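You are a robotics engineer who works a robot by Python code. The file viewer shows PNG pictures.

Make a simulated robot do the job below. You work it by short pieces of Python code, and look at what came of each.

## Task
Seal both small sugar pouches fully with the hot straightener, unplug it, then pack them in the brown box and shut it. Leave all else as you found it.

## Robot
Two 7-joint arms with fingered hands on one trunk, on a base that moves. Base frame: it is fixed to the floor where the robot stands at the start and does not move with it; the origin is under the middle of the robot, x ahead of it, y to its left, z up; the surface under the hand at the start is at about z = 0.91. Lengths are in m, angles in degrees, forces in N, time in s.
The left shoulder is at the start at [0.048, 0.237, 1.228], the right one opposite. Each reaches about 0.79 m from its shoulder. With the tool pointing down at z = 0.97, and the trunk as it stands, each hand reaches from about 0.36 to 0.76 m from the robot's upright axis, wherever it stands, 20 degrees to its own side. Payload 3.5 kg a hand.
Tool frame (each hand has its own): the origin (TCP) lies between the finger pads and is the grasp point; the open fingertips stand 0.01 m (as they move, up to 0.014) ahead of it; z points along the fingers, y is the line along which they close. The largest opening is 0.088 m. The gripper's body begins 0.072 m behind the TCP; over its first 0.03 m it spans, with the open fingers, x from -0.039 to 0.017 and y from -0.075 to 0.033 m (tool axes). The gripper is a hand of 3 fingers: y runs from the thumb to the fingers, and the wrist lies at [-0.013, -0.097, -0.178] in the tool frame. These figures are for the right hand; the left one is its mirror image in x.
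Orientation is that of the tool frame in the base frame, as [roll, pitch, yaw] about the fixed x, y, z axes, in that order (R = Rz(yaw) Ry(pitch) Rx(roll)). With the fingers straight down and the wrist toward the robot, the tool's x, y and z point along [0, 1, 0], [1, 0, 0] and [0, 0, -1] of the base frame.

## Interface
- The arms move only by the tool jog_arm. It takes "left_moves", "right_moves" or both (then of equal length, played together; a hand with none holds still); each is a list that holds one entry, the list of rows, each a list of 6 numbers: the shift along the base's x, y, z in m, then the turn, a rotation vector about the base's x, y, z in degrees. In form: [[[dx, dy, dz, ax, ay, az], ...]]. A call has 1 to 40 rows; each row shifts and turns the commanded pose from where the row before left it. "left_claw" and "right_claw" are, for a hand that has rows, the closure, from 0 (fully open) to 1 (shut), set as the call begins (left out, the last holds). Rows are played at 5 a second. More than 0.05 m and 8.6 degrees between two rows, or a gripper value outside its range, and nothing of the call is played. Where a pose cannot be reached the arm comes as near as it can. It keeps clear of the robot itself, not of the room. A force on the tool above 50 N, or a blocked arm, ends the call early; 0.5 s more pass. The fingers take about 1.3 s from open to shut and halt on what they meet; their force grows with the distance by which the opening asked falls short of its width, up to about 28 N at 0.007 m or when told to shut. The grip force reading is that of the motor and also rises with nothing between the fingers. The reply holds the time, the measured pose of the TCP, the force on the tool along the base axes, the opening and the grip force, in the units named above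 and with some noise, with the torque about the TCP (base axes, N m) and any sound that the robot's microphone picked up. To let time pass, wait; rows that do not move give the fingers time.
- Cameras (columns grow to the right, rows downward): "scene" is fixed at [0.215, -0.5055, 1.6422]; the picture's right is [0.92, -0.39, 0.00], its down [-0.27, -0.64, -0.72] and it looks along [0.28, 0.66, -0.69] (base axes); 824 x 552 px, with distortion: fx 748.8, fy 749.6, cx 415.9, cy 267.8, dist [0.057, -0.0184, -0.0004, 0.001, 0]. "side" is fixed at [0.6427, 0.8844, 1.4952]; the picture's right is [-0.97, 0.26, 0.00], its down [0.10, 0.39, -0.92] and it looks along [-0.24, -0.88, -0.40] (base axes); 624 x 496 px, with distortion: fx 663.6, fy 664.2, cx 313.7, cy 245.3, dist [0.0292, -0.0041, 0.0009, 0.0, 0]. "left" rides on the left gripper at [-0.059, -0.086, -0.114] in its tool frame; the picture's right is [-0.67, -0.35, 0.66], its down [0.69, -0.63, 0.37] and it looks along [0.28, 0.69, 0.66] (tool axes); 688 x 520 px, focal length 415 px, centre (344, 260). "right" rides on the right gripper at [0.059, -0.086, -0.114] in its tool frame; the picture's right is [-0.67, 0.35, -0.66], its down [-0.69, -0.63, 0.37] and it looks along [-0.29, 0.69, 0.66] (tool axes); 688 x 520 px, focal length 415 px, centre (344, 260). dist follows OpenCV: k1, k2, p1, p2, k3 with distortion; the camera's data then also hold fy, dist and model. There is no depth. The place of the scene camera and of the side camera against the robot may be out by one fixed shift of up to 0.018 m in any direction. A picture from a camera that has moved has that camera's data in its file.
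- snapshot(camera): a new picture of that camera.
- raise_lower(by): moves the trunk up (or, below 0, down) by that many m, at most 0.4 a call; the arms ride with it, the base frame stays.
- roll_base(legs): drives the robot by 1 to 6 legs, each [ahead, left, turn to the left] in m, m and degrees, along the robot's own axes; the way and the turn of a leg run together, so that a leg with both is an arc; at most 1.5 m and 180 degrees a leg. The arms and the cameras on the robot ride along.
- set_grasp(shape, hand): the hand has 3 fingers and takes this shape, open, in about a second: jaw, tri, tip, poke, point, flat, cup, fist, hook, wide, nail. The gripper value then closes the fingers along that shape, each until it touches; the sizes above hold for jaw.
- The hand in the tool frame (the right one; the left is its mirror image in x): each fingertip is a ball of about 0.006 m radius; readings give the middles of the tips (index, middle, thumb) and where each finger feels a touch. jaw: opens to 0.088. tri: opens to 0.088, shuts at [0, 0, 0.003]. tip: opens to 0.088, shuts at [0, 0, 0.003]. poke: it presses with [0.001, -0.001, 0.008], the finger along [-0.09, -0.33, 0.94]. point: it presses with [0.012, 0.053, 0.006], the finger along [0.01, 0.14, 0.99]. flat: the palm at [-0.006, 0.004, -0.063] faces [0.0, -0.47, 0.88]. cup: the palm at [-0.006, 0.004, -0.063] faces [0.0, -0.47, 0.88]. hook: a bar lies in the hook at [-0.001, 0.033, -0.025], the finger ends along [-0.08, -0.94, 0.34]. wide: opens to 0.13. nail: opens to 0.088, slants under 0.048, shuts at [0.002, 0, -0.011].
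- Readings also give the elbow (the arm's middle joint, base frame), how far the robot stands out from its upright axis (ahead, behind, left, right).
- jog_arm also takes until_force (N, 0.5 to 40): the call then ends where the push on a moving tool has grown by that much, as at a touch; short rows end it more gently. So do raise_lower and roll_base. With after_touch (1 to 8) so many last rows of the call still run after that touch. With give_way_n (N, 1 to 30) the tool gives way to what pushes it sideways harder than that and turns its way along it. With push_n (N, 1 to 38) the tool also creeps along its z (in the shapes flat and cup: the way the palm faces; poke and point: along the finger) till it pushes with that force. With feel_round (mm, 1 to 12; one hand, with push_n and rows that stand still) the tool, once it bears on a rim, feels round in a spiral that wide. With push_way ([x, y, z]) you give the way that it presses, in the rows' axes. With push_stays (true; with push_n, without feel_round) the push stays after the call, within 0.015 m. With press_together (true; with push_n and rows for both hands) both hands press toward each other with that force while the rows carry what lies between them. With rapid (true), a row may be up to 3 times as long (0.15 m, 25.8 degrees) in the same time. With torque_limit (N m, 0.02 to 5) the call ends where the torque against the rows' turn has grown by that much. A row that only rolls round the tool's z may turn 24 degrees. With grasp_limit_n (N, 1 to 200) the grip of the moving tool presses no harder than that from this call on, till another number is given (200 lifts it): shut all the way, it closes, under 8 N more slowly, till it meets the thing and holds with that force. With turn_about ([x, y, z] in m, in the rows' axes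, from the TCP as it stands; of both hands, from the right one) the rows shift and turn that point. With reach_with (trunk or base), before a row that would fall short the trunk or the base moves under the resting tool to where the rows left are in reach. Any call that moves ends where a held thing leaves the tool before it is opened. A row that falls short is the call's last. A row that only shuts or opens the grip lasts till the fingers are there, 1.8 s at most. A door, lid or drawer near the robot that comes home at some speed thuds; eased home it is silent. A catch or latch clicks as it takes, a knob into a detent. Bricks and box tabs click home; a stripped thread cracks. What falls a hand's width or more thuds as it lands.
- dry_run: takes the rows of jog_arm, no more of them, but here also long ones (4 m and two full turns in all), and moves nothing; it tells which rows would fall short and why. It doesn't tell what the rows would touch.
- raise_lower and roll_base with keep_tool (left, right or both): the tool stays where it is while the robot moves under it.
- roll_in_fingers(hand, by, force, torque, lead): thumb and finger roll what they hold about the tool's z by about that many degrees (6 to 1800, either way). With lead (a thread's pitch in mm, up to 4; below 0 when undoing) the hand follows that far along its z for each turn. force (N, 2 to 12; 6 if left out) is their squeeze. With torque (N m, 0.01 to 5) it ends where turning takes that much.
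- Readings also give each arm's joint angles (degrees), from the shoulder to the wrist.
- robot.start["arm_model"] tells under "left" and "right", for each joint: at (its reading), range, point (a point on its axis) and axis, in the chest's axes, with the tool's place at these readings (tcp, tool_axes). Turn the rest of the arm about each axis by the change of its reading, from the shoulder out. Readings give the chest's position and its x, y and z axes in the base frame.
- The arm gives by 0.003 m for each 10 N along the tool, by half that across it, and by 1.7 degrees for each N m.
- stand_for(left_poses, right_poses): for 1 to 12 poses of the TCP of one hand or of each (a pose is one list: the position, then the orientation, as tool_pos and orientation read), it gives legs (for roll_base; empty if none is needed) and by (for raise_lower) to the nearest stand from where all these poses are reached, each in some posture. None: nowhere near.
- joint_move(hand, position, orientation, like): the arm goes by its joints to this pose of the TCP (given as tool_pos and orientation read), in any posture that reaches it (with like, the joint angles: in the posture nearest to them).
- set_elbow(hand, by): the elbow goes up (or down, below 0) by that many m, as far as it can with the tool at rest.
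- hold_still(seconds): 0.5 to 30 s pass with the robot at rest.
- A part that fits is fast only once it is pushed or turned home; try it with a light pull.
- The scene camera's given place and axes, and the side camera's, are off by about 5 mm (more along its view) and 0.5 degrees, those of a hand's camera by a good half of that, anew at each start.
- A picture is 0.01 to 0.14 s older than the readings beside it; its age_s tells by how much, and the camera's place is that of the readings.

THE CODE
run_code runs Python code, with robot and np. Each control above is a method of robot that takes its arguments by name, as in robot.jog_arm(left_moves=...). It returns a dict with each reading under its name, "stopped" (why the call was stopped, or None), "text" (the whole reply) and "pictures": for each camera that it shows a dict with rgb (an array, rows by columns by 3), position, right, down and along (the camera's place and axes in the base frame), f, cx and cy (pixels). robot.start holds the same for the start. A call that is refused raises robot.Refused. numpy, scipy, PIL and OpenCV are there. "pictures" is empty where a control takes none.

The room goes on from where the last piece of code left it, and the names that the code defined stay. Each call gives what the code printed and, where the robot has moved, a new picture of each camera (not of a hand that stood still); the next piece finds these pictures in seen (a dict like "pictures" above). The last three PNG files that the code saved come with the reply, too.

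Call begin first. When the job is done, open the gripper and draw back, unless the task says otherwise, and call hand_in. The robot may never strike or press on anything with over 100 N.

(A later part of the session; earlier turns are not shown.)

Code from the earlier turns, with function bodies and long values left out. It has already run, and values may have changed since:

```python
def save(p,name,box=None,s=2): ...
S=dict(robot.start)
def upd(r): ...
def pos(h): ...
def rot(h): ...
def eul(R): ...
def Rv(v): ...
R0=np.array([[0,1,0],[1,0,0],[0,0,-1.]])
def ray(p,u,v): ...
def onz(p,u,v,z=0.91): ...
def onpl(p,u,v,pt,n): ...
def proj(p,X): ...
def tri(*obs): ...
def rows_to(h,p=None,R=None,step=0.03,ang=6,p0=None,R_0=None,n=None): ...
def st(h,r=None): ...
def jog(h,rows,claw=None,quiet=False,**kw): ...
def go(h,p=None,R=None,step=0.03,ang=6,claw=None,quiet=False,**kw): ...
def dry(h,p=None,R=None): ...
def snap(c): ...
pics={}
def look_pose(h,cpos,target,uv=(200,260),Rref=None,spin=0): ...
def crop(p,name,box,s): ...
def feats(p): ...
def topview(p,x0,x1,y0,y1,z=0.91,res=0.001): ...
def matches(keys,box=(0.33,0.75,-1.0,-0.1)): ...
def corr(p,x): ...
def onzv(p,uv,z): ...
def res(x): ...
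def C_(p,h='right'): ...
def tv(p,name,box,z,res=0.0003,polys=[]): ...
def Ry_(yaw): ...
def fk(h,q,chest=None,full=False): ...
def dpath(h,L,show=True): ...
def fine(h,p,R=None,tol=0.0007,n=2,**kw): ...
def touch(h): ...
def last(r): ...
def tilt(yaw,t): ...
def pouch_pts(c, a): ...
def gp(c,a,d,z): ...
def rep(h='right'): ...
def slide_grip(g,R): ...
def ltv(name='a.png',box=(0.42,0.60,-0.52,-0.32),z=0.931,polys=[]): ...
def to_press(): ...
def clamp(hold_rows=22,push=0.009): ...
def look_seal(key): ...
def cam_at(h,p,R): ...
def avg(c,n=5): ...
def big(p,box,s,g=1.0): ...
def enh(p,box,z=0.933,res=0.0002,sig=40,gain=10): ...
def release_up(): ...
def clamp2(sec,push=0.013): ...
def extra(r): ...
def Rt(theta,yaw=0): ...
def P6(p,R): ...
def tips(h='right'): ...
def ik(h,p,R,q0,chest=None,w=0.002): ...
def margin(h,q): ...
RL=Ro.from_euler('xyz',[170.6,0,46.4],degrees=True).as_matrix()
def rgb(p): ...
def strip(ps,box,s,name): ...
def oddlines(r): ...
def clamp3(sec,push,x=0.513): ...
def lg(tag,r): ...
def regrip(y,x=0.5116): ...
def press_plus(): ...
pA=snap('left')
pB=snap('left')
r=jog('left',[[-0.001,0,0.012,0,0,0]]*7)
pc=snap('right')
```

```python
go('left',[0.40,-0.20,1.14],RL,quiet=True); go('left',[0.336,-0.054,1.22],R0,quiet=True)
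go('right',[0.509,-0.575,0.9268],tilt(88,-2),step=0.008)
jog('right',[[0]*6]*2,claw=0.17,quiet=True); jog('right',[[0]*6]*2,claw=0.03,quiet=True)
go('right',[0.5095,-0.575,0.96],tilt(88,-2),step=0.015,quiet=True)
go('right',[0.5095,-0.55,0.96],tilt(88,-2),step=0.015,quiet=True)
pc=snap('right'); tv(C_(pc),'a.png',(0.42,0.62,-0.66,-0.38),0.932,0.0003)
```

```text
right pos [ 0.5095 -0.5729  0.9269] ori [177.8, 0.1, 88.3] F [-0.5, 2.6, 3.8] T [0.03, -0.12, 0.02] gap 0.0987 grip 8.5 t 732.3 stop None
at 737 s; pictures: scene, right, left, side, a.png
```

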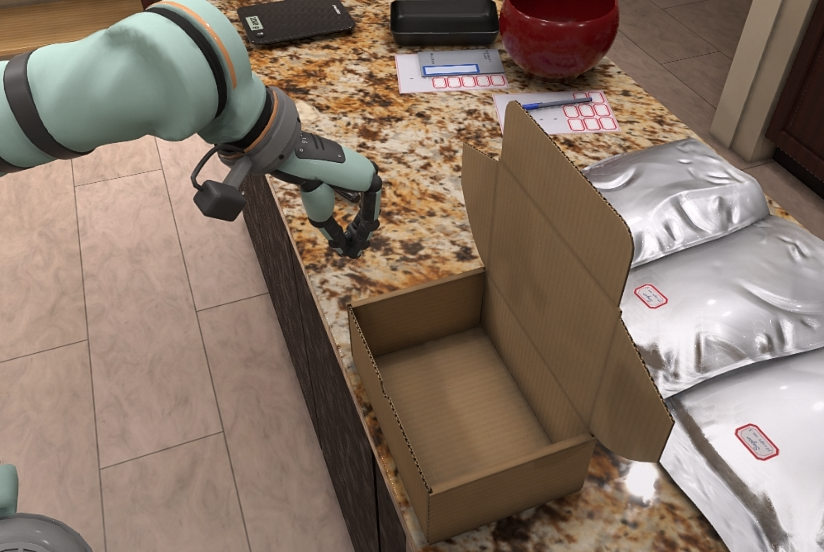

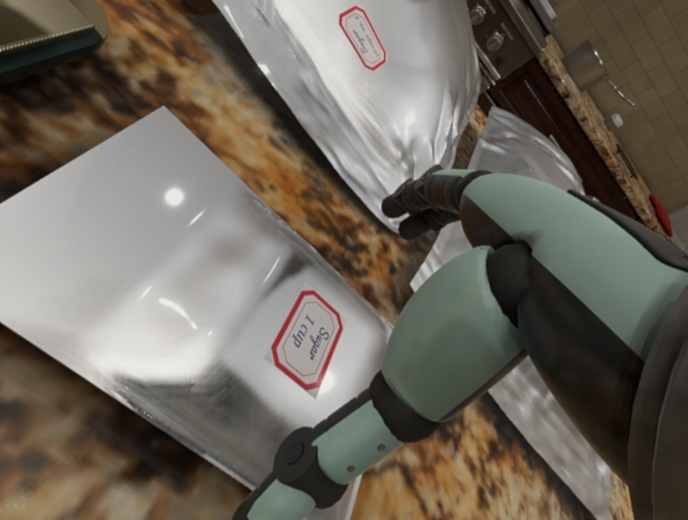

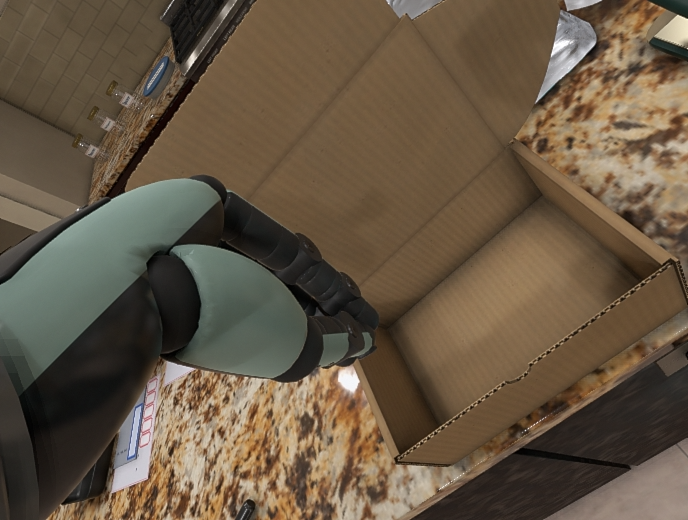

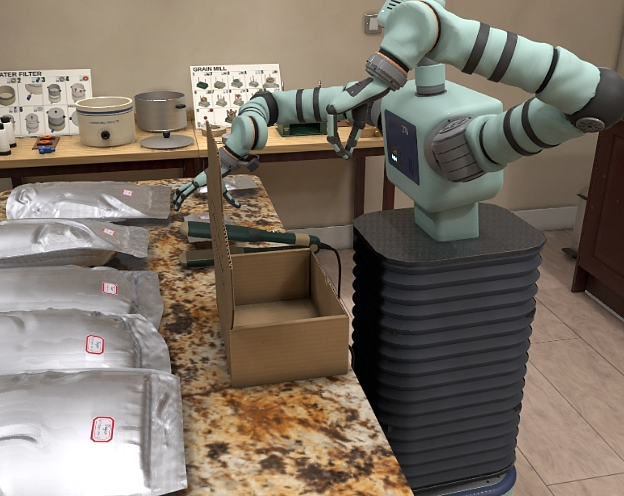

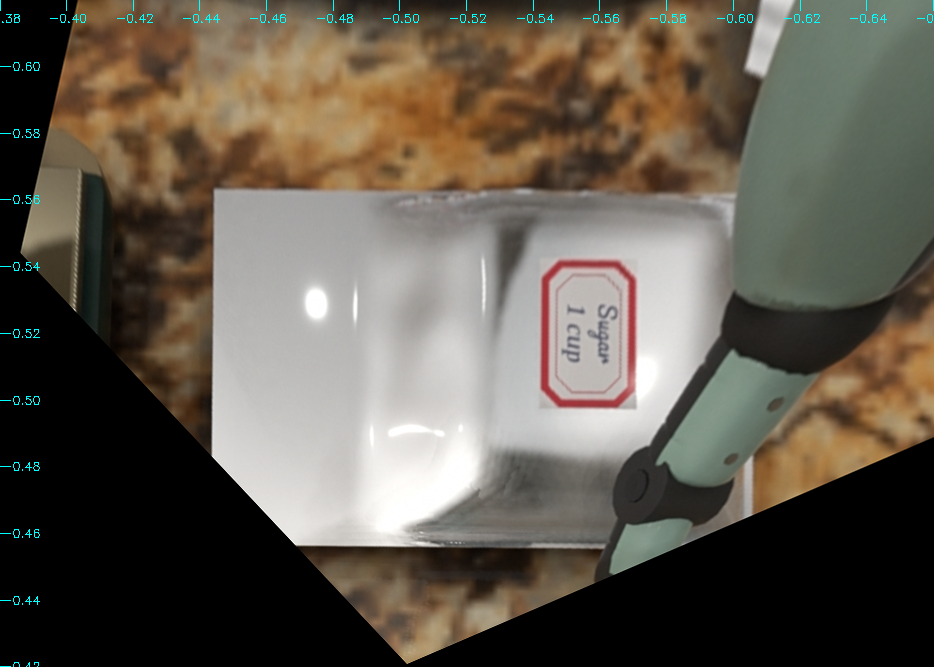

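```python
slide_grip([0.508,-0.543,0.922],tilt(89.5,-2))
go('right',[0.49,-0.58,0.9230],tilt(110,-2),step=0.008,ang=3)
go('right',[0.47,-0.60,0.9230],tilt(140,-2),step=0.008,ang=3)
go('right',[0.452,-0.60,0.9230],tilt(180,-2),step=0.008,ang=3)
release_up()
go('right',[0.44,-0.62,1.09],Ry_(130),quiet=True)
p,R=look_pose('right',(0.37,-0.64,1.24),(0.45,-0.60,0.93),uv=(190,230),Rref=R0)
go('right',p,R)
pc=snap('right'); pics['p1b']=pc
tv(C_(pc),'a.png',(0.32,0.60,-0.72,-0.44),0.932,0.0003)
```

```text
right pos [ 0.5071 -0.5431  0.9454] ori [177.8, -0.3, 89.4] F [-0.5, -0.2, -0.5] T [-0.02, 0.02, -0.04] gap 0.1261 grip 0.1 t 738.0 stop None
right pos [ 0.5076 -0.5428  0.9227] ori [178.2, 0.3, 89.5] F [0.2, 0.0, 0.4] T [0.02, 0.01, 0.0] gap 0.1261 grip 0.0 t 739.3 stop None
right pos [ 0.5088 -0.5427  0.9232] ori [178.2, 0.3, 89.5] F [1.3, -0.3, 1.7] T [0.01, -0.03, 0.03] gap 0.1034 grip 8.0 t 743.5 stop None
    [1.09, -0.08, 1.73] [[0.0053, 0.0572, -0.0027], [-0.0093, 0.055, 0.0], [0.0005, -0.0584, -0.0036]] [[0.0049, 0.0535, -0.0073], [-0.0089, 0.053, -0.0056], [-0.0001, -0.0524, -0.0105]]
right pos [ 0.4898 -0.5813  0.9236] ori [177.9, -0.1, 110.0] F [-0.2, 0.7, 2.0] T [-0.02, 0.05, 0.03] gap 0.1034 grip 8.0 t 745.4 stop None
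right pos [ 0.4713 -0.5976  0.923 ] ori [177.7, -0.2, 140.2] F [0.5, 1.2, 3.5] T [-0.01, 0.03, -0.04] gap 0.1012 grip 7.6 t 748.1 stop None
right pos [ 0.4504 -0.6005  0.9218] ori [178.1, 0.0, 179.9] F [0.7, -0.2, 4.1] T [0.0, 0.03, -0.07] gap 0.1021 grip 7.3 t 751.4 stop None
right pos [ 0.4509 -0.6042  1.0372] ori [177.9, 0.0, 179.8] F [-0.2, -0.5, -0.1] T [-0.02, 0.0, 0.01] gap 0.1265 grip 0.0 t 755.5 stop None
right pos [ 0.4113 -0.6804  1.0972] ori [-159.9, -5.8, 92.9] F [0.1, -0.4, 0.1] T [0.03, 0.01, 0.04] gap 0.0001 grip 9.9 t 766.8 stop None
at 767 s; pictures: scene, right, side, a.png
```

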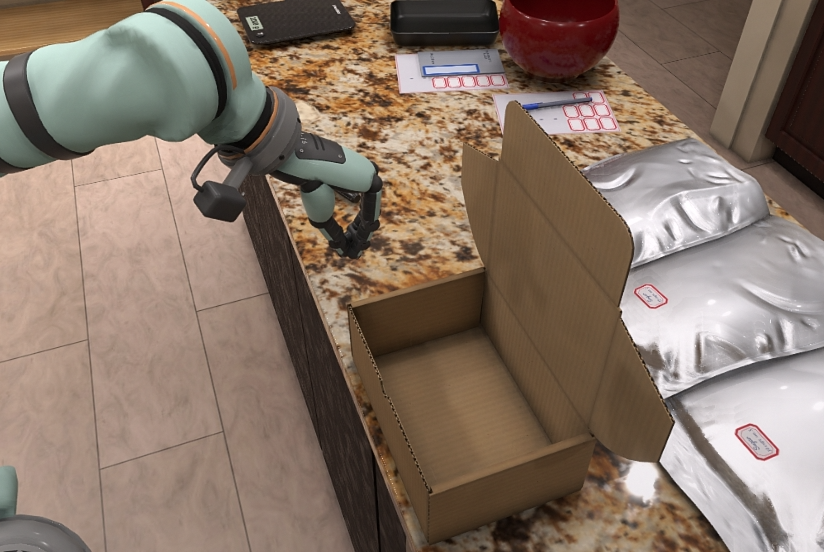

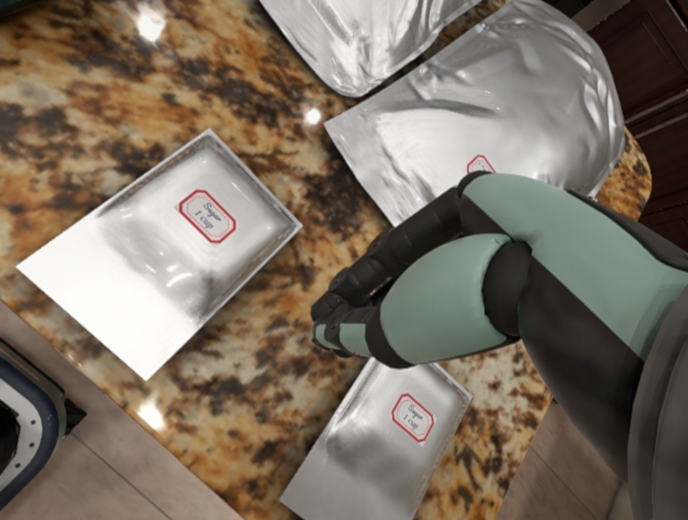

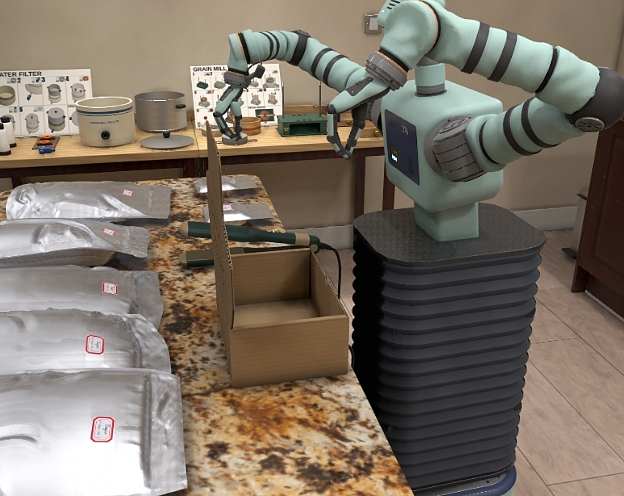

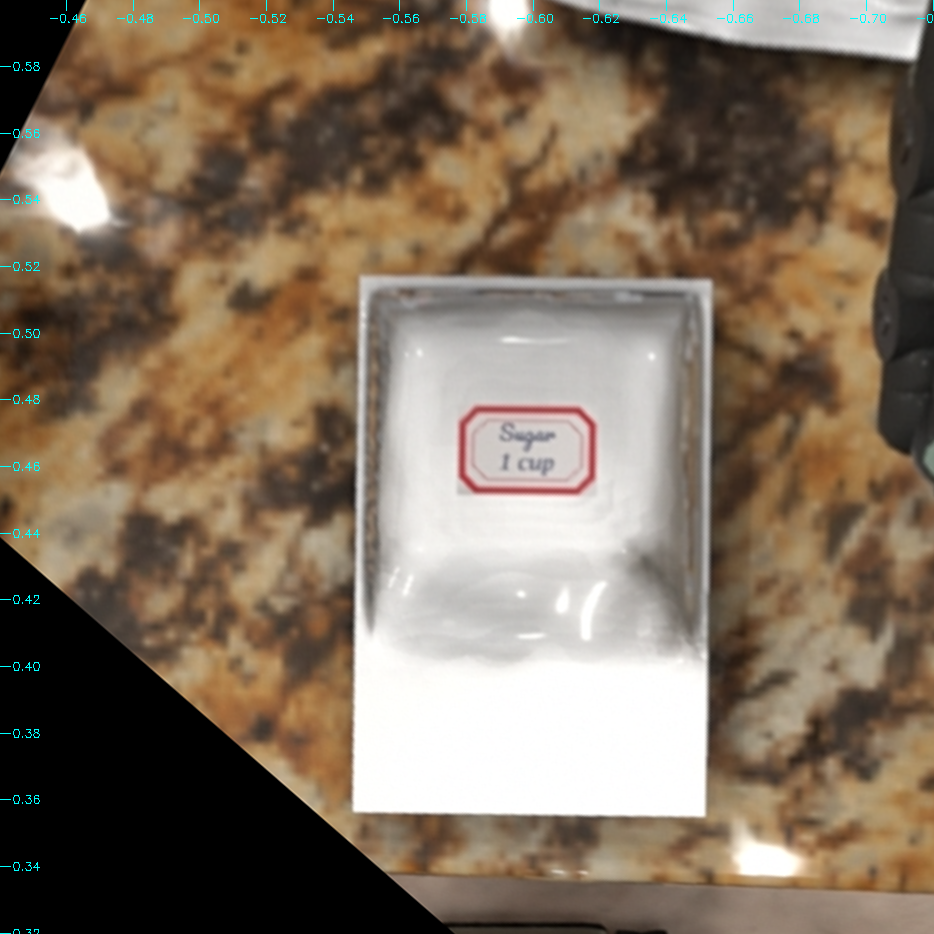

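```python
go('right',[0.42,-0.68,1.18],R0,quiet=True)
r=upd(robot.roll_base(legs=[[-0.30,0,0],[0,0.30,0]])); print(S['robot x, y, heading'],r['stopped']); st('left'); st('right')
print(S['left_joint angles'],S['right_joint angles'],S['chest position'])
save(snap('left'),'a.png'); save(snap('right'),'b.png')
```

```text
[-0.3284, -0.161, 0.2] None
left pos [0.0368 0.249  1.2193] ori [-179.8, -0.1, 89.7] F [-0.6, 0.7, -0.6] T [0.01, 0.02, -0.01] gap 0.0 grip 9.9 t 772.1 stop None
right pos [ 0.1197 -0.3798  1.1799] ori [-179.9, 0.0, 89.8] F [-0.7, -0.4, 0.0] T [0.0, 0.0, -0.02] gap 0.0001 grip 9.7 t 772.1 stop None
[74.2, 128.8, -38.2, 116.4, 141.2, -86.0, 46.0] [113.7, 87.0, -70.5, 122.6, 121.2, -100.1, 94.3] [-0.3124, -0.1576, 1.1529]
at 772 s; pictures: scene, right, left, side, a.png, b.png
```

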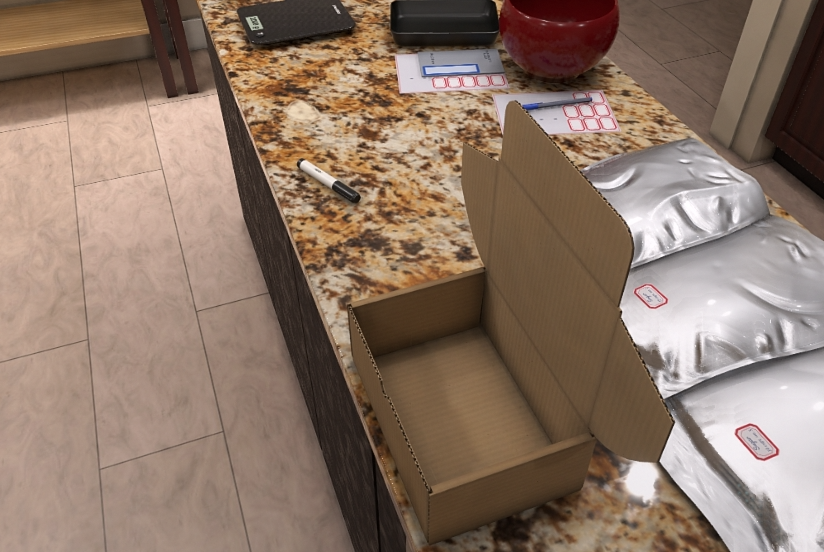

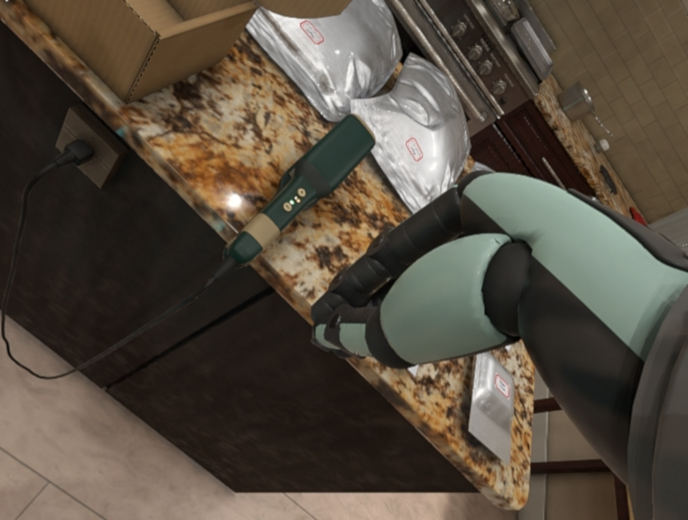

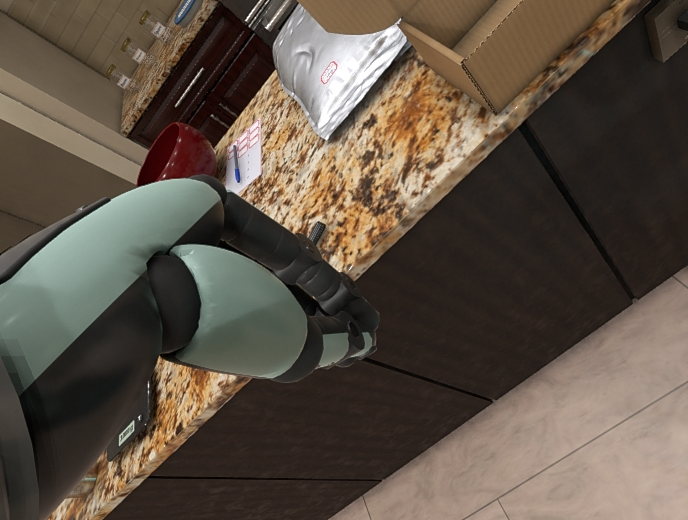

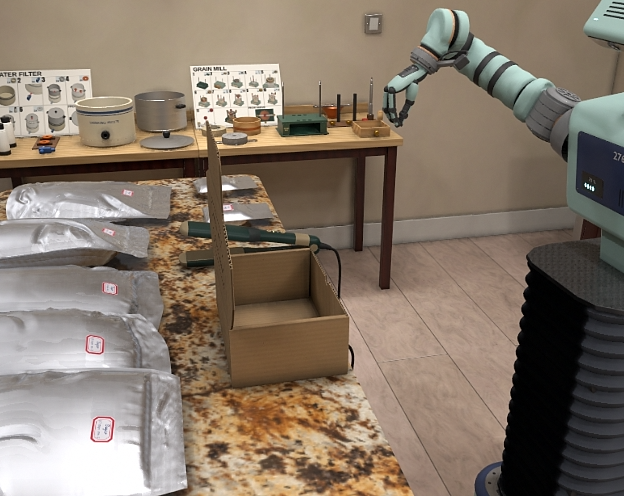

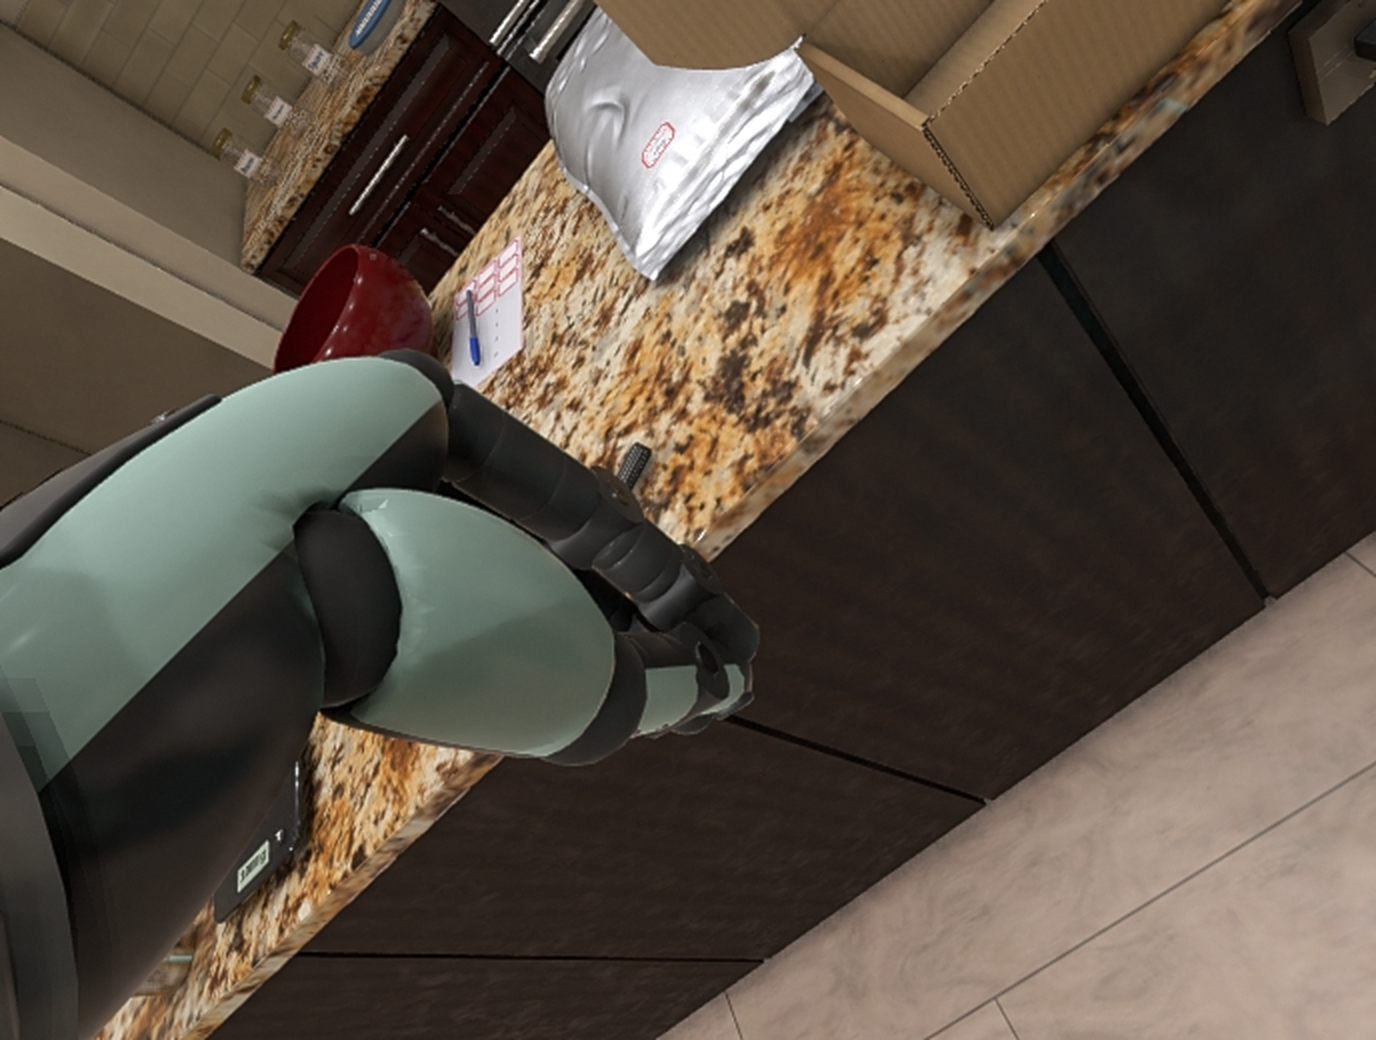

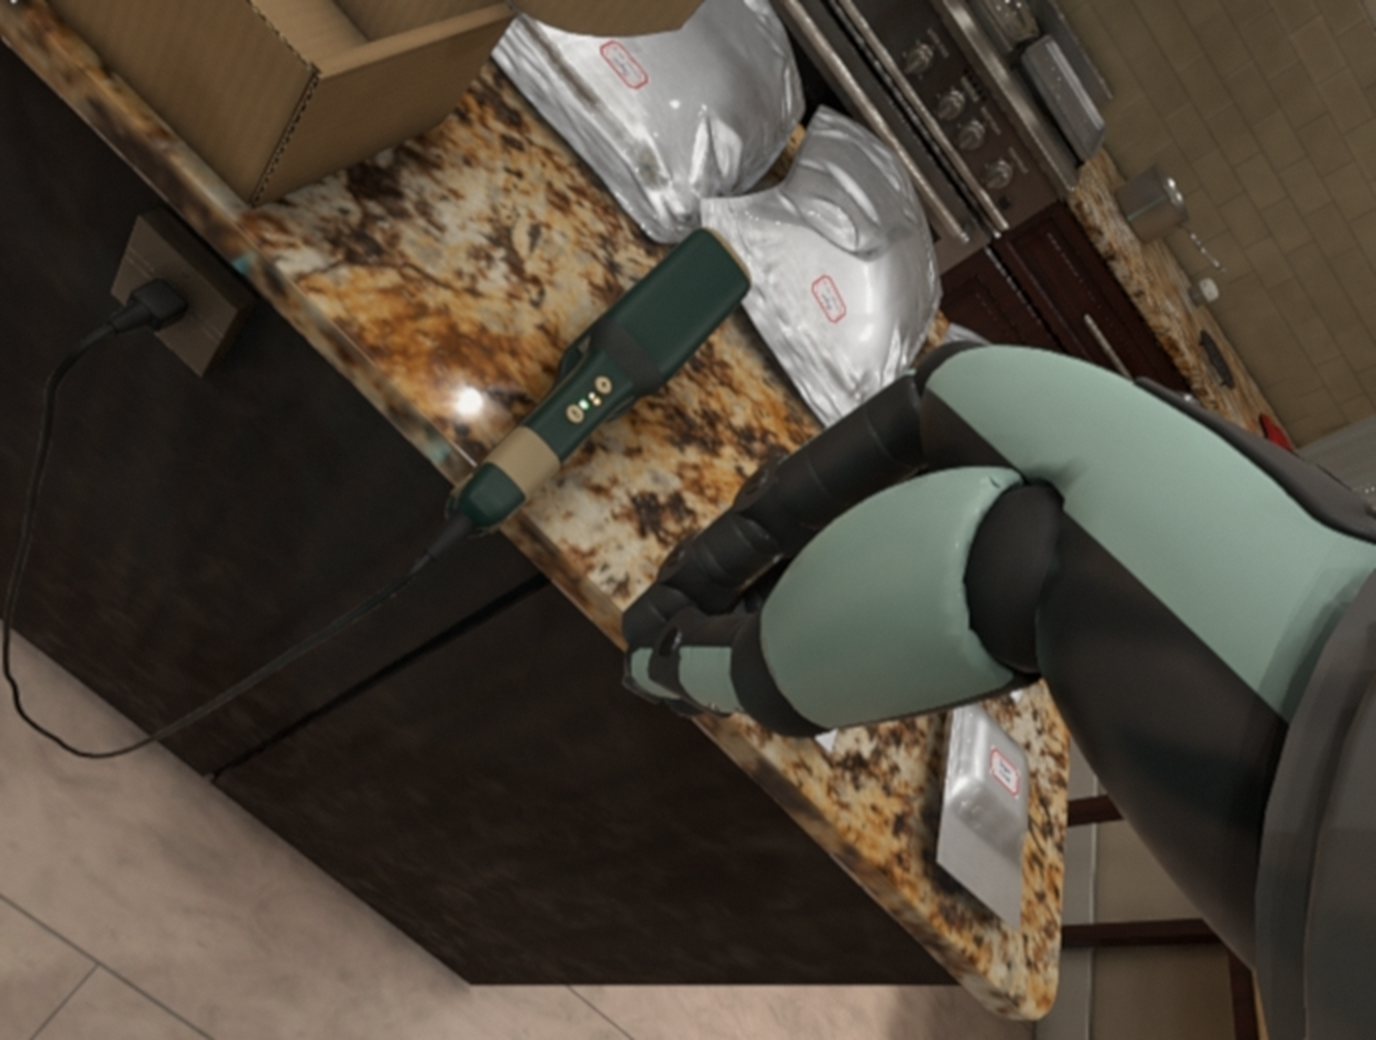

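```python
def RgL(phi,yaw=-1.7):
    z=np.array([np.cos(np.radians(phi)),0,-np.sin(np.radians(phi))]); y=np.array([0,-1.,0]); x=np.cross(y,z)
    return Rv([0,0,yaw])@np.c_[x,y,z]
PL0=np.array([0.347,-0.144,0.80])
for phi in (20,30,40):
    print(phi)
    r=dpath('left',[([0.12,0.10,1.05],Ry_(45)),([0.20,-0.05,0.92],RgL(phi+20)),(PL0-RgL(phi)[:,2]*0.10,RgL(phi)),(PL0,RgL(phi)),(PL0+[-0.06,0,0],RgL(phi)),([0.27,-0.2,1.0],RgL(phi)),([0.45,-0.27,0.95],RgL(50))])
for q0 in [[74,128,-38,116,141,-86,46],[60.2, -3.0, 2.4, 101.0, 66.3, -164.0, 85.8],[30,64,-5,130,95,-116,84],[30,30,0,100,60,-60,0]]:
    q,e1,e2=ik('left',PL0,RgL(30),q0); print(np.round(q),round(e1,4),round(e2,1),round(margin('left',q)),np.round(fk('left',q,full=True)[2][3],2))
```

```text
20
16 left hand would fall short: row 16 (row 16: the arm is stretched; short by 0.048 m and 7.0 degrees; the last pose is in reach with the trunk moved by -0.2 m; with reach_with the robot looks for a place from which the rows are in reach)
30
16 left hand would fall short: row 16 (row 16: the arm is stretched; short by 0.053 m and 5.0 degrees; the last pose is in reach with the trunk moved by -0.2 m; with reach_with the robot looks for a place from which the rows are in reach)
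40
15 left hand would fall short: row 15 (row 15: the arm is stretched; short by 0.058 m and 3.0 degrees; the last pose is in reach with the trunk moved by -0.2 m; with reach_with the robot looks for a place from which the rows are in reach)
[ 62.  25. -67.  59.  40.  -8. -43.] 0.0 0.0 48 [-0.    0.13  1.  ]
[ 67.  26. -78.  59.  -6.  -6.  13.] 0.0 0.0 49 [0.01 0.13 1.02]
[ 66.  26. -75.  59.   8.  -6.  -5.] 0.0 0.0 49 [0.01 0.13 1.01]
[ 61.  24. -66.  59.  44.  -8. -47.] 0.0 0.0 47 [-0.01  0.13  1.  ]
at 772 s; pictures: scene, side
```

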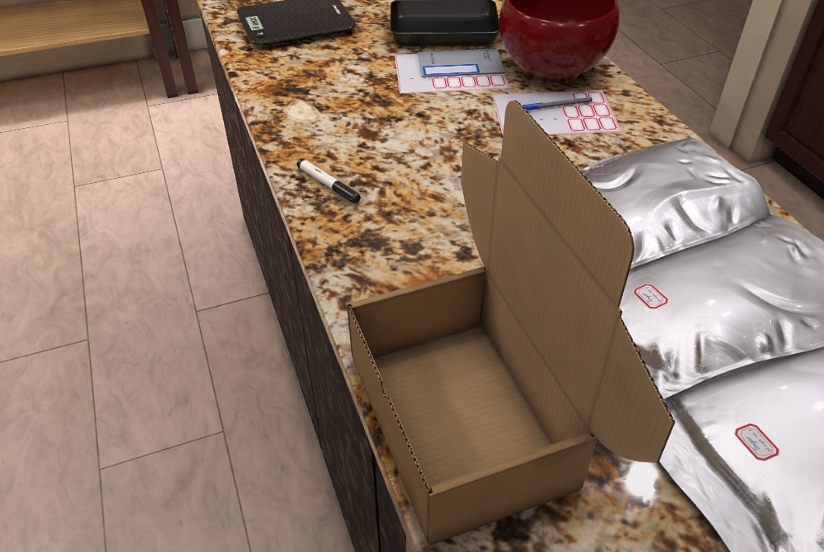

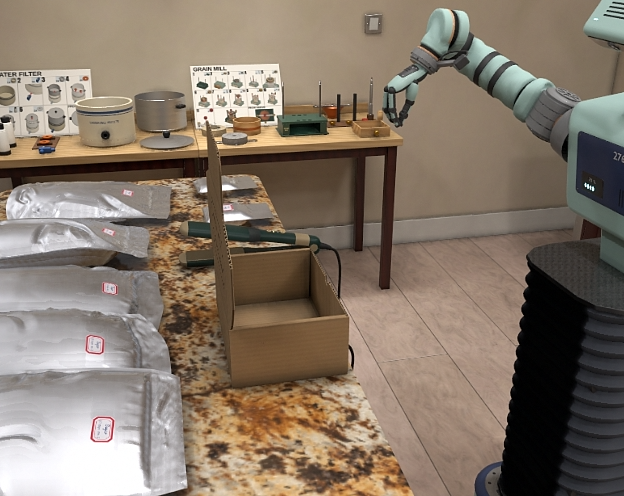

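```python
r=upd(robot.roll_base(legs=[[0.10,-0.10,0]])); print(S['robot x, y, heading'],r['stopped']); st('left'); st('right')
phi=30
Lp=[([0.18,0.05,1.05],Ry_(45)),([0.21,-0.07,0.93],RgL(phi+20)),(PL0-RgL(phi)[:,2]*0.11+[0,0.02,0],RgL(phi)),(PL0,RgL(phi)),(PL0+[-0.06,0,0],RgL(phi)),([0.27,-0.2,1.0],RgL(phi)),([0.45,-0.27,0.95],RgL(50))]
r=dpath('left',Lp)
q=S['left_joint angles']
for P_,R_ in Lp:
    q,e1,e2=ik('left',P_,R_,q); print(np.round(q),round(e1,4),round(e2,1),round(margin('left',q)),np.round(fk('left',q,full=True)[2][3],2))
```

```text
[-0.2263, -0.2617, -0.4] None
left pos [0.1368 0.1458 1.2199] ori [-179.8, -0.3, 89.6] F [0.7, -0.5, 0.1] T [0.0, 0.04, 0.02] gap 0.0 grip 10.5 t 774.1 stop None
right pos [ 0.2198 -0.4835  1.1796] ori [-179.8, -0.3, 89.7] F [0.0, -0.3, -0.5] T [0.0, -0.02, 0.03] gap 0.0001 grip 10.5 t 774.1 stop None
16 every row is in reach
[ 62. 111. -51. 125. 132. -54.  -2.] 0.0 0.0 19 [-0.13  0.26  1.26]
[ 42.  83. -48. 134.  70. -34. -27.] 0.0 0.0 10 [-0.05  0.26  1.13]
[ 23.  54. -41. 122.  31. -32. -34.] 0.0 0.0 22 [-0.07  0.2   0.97]
[ 39.  45. -53.  94.  33. -18. -41.] 0.0 0.0 50 [0.   0.15 0.97]
[ 27.  45. -46. 107.  27. -24. -39.] 0.0 0.0 37 [-0.05  0.17  0.94]
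[ 48.  48. -41. 130.  48. -65. -14.] 0.0 0.0 14 [0.04 0.16 1.01]
[ 70.  21. -37.  64.  78. -62. -49.] 0.0 0.0 44 [0.12 0.   1.04]
at 774 s; pictures: scene, right, left, side
```

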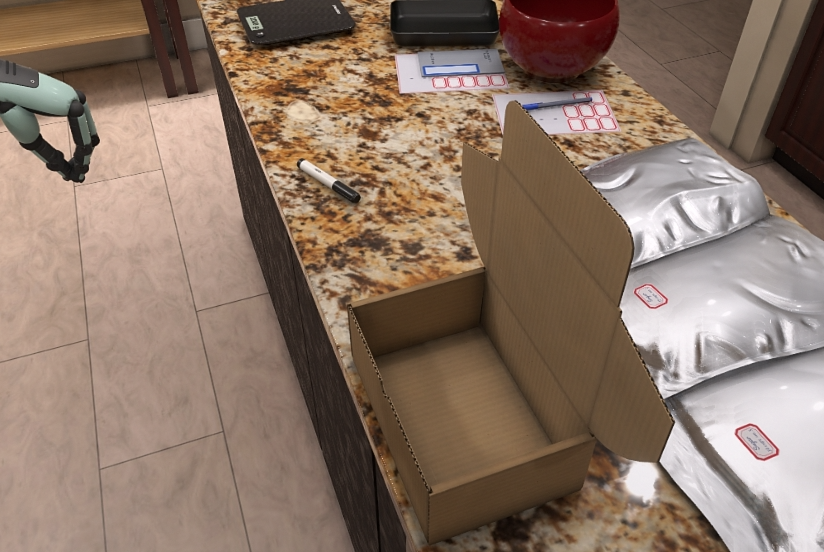

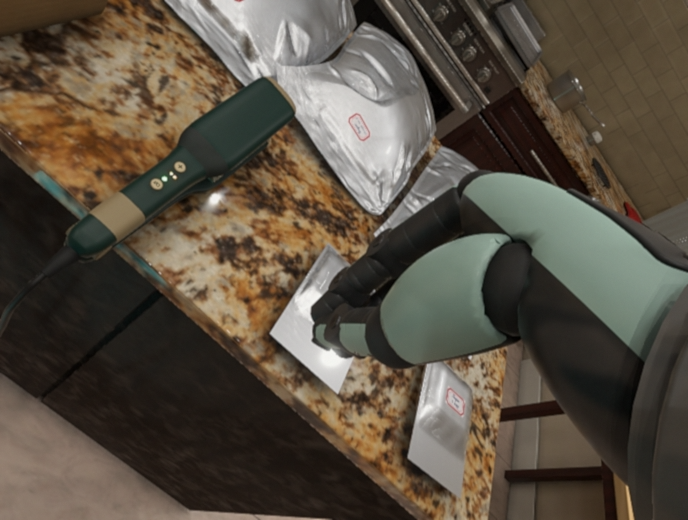

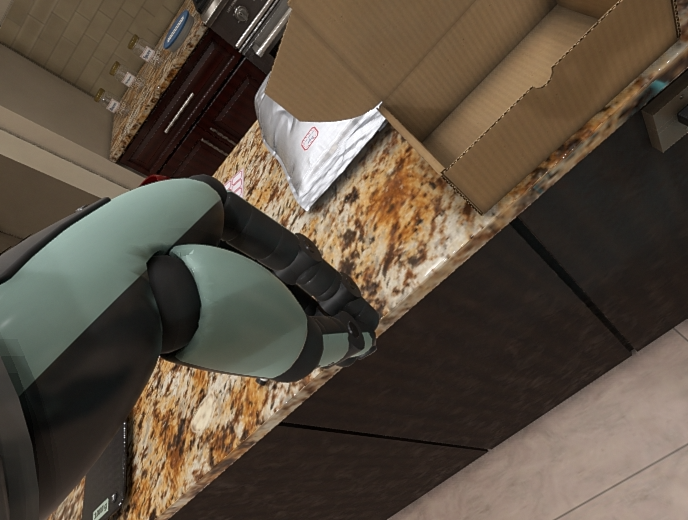

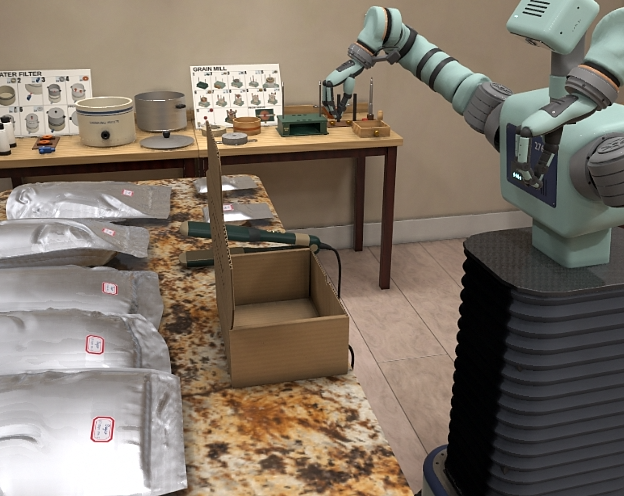

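```python
go('left',*Lp[0],quiet=True); go('left',*Lp[1]); pics['pl1']=avg('left',3)
go('left',[0.245,-0.09,0.86],RgL(30)); pics['pl2']=avg('left',3)
def bright(p,name,box,s,gam=0.55):
    q=dict(p); q['rgb']=(255*(p['rgb']/255.)**gam).astype(np.uint8); crop(q,name,box,s)
for k,n in (('pl1','a.png'),('pl2','b.png')):
    u,v=proj(pics[k],PL0)[:2]; u=int(u);v=int(v); print(u,v)
    bright(pics[k],n,(max(0,u-110),max(0,v-90),min(688,u+110),min(520,v+110)),5)
```

```text
left pos [ 0.2099 -0.0712  0.9265] ori [179.8, -40.1, -1.5] F [-0.5, 0.6, -0.8] T [0.0, -0.01, -0.01] gap 0.0 grip 9.9 t 779.0 stop None
left pos [ 0.2456 -0.0904  0.8609] ori [-179.5, -59.9, -2.2] F [-0.2, -0.3, 0.1] T [0.02, 0.0, 0.03] gap 0.0 grip 10.7 t 780.1 stop None
Traceback (most recent call last):
  File "code114", line 7, in <module>
    u,v=proj(pics[k],PL0)[:2]; u=int(u);v=int(v); print(u,v)
    ^^^
ValueError: not enough values to unpack (expected 2, got 1)
at 780 s; pictures: scene, left, side
```

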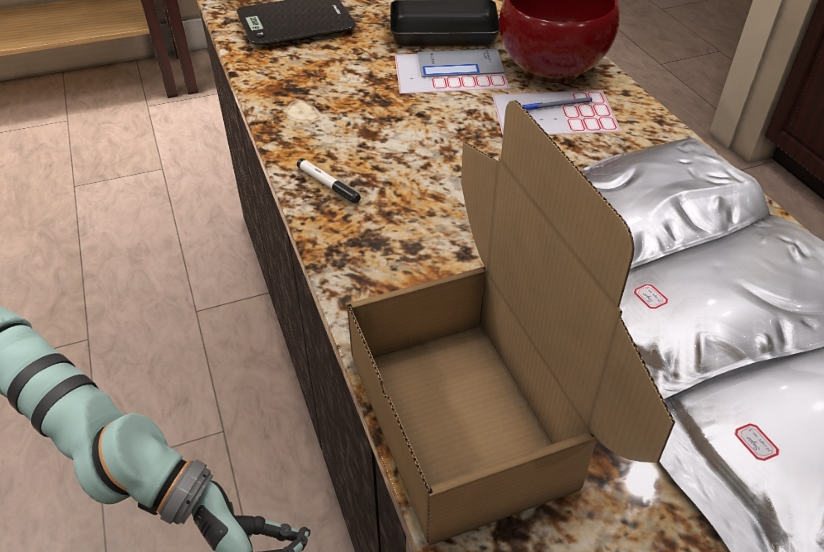

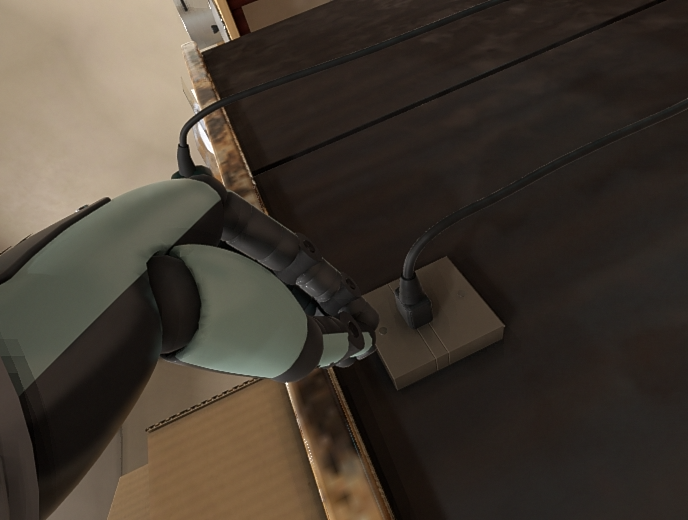

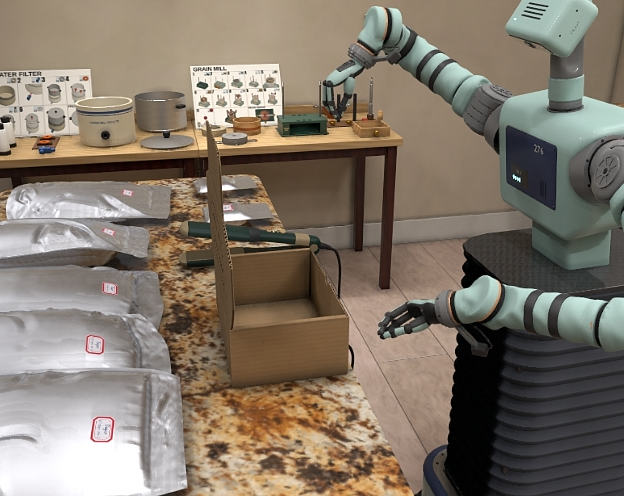

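```python
go('left',[0.315,-0.08,0.80],RgL(30),step=0.02); pics['pl3']=avg('left',4)
go('left',[0.27,-0.09,0.87],RgL(30),quiet=True); go('left',[0.275,-0.17,0.875],RgL(35),step=0.02); pics['pl4']=avg('left',4)
for k,n in (('pl2','a.png'),('pl3','b.png'),('pl4','c.png')):
    u,v=np.ravel(proj(pics[k],PL0))[:2]; u=int(u);v=int(v); print(u,v)
    bright(pics[k],n,(max(0,u-110),max(0,v-110),min(688,u+110),min(520,v+110)),5)
```

```text
left pos [ 0.3163 -0.0791  0.7997] ori [179.9, -60.3, -1.7] F [0.3, -0.2, 1.3] T [0.03, 0.0, -0.01] gap 0.0 grip 9.5 t 781.6 stop None
left pos [ 0.2751 -0.1695  0.8717] ori [179.2, -55.1, -1.2] F [0.5, -0.2, -0.1] T [-0.01, 0.03, 0.02] gap 0.0 grip 10.3 t 784.6 stop None
448 320
328 281
549 411
at 785 s; pictures: scene, left, side, a.png, b.png, c.png
```

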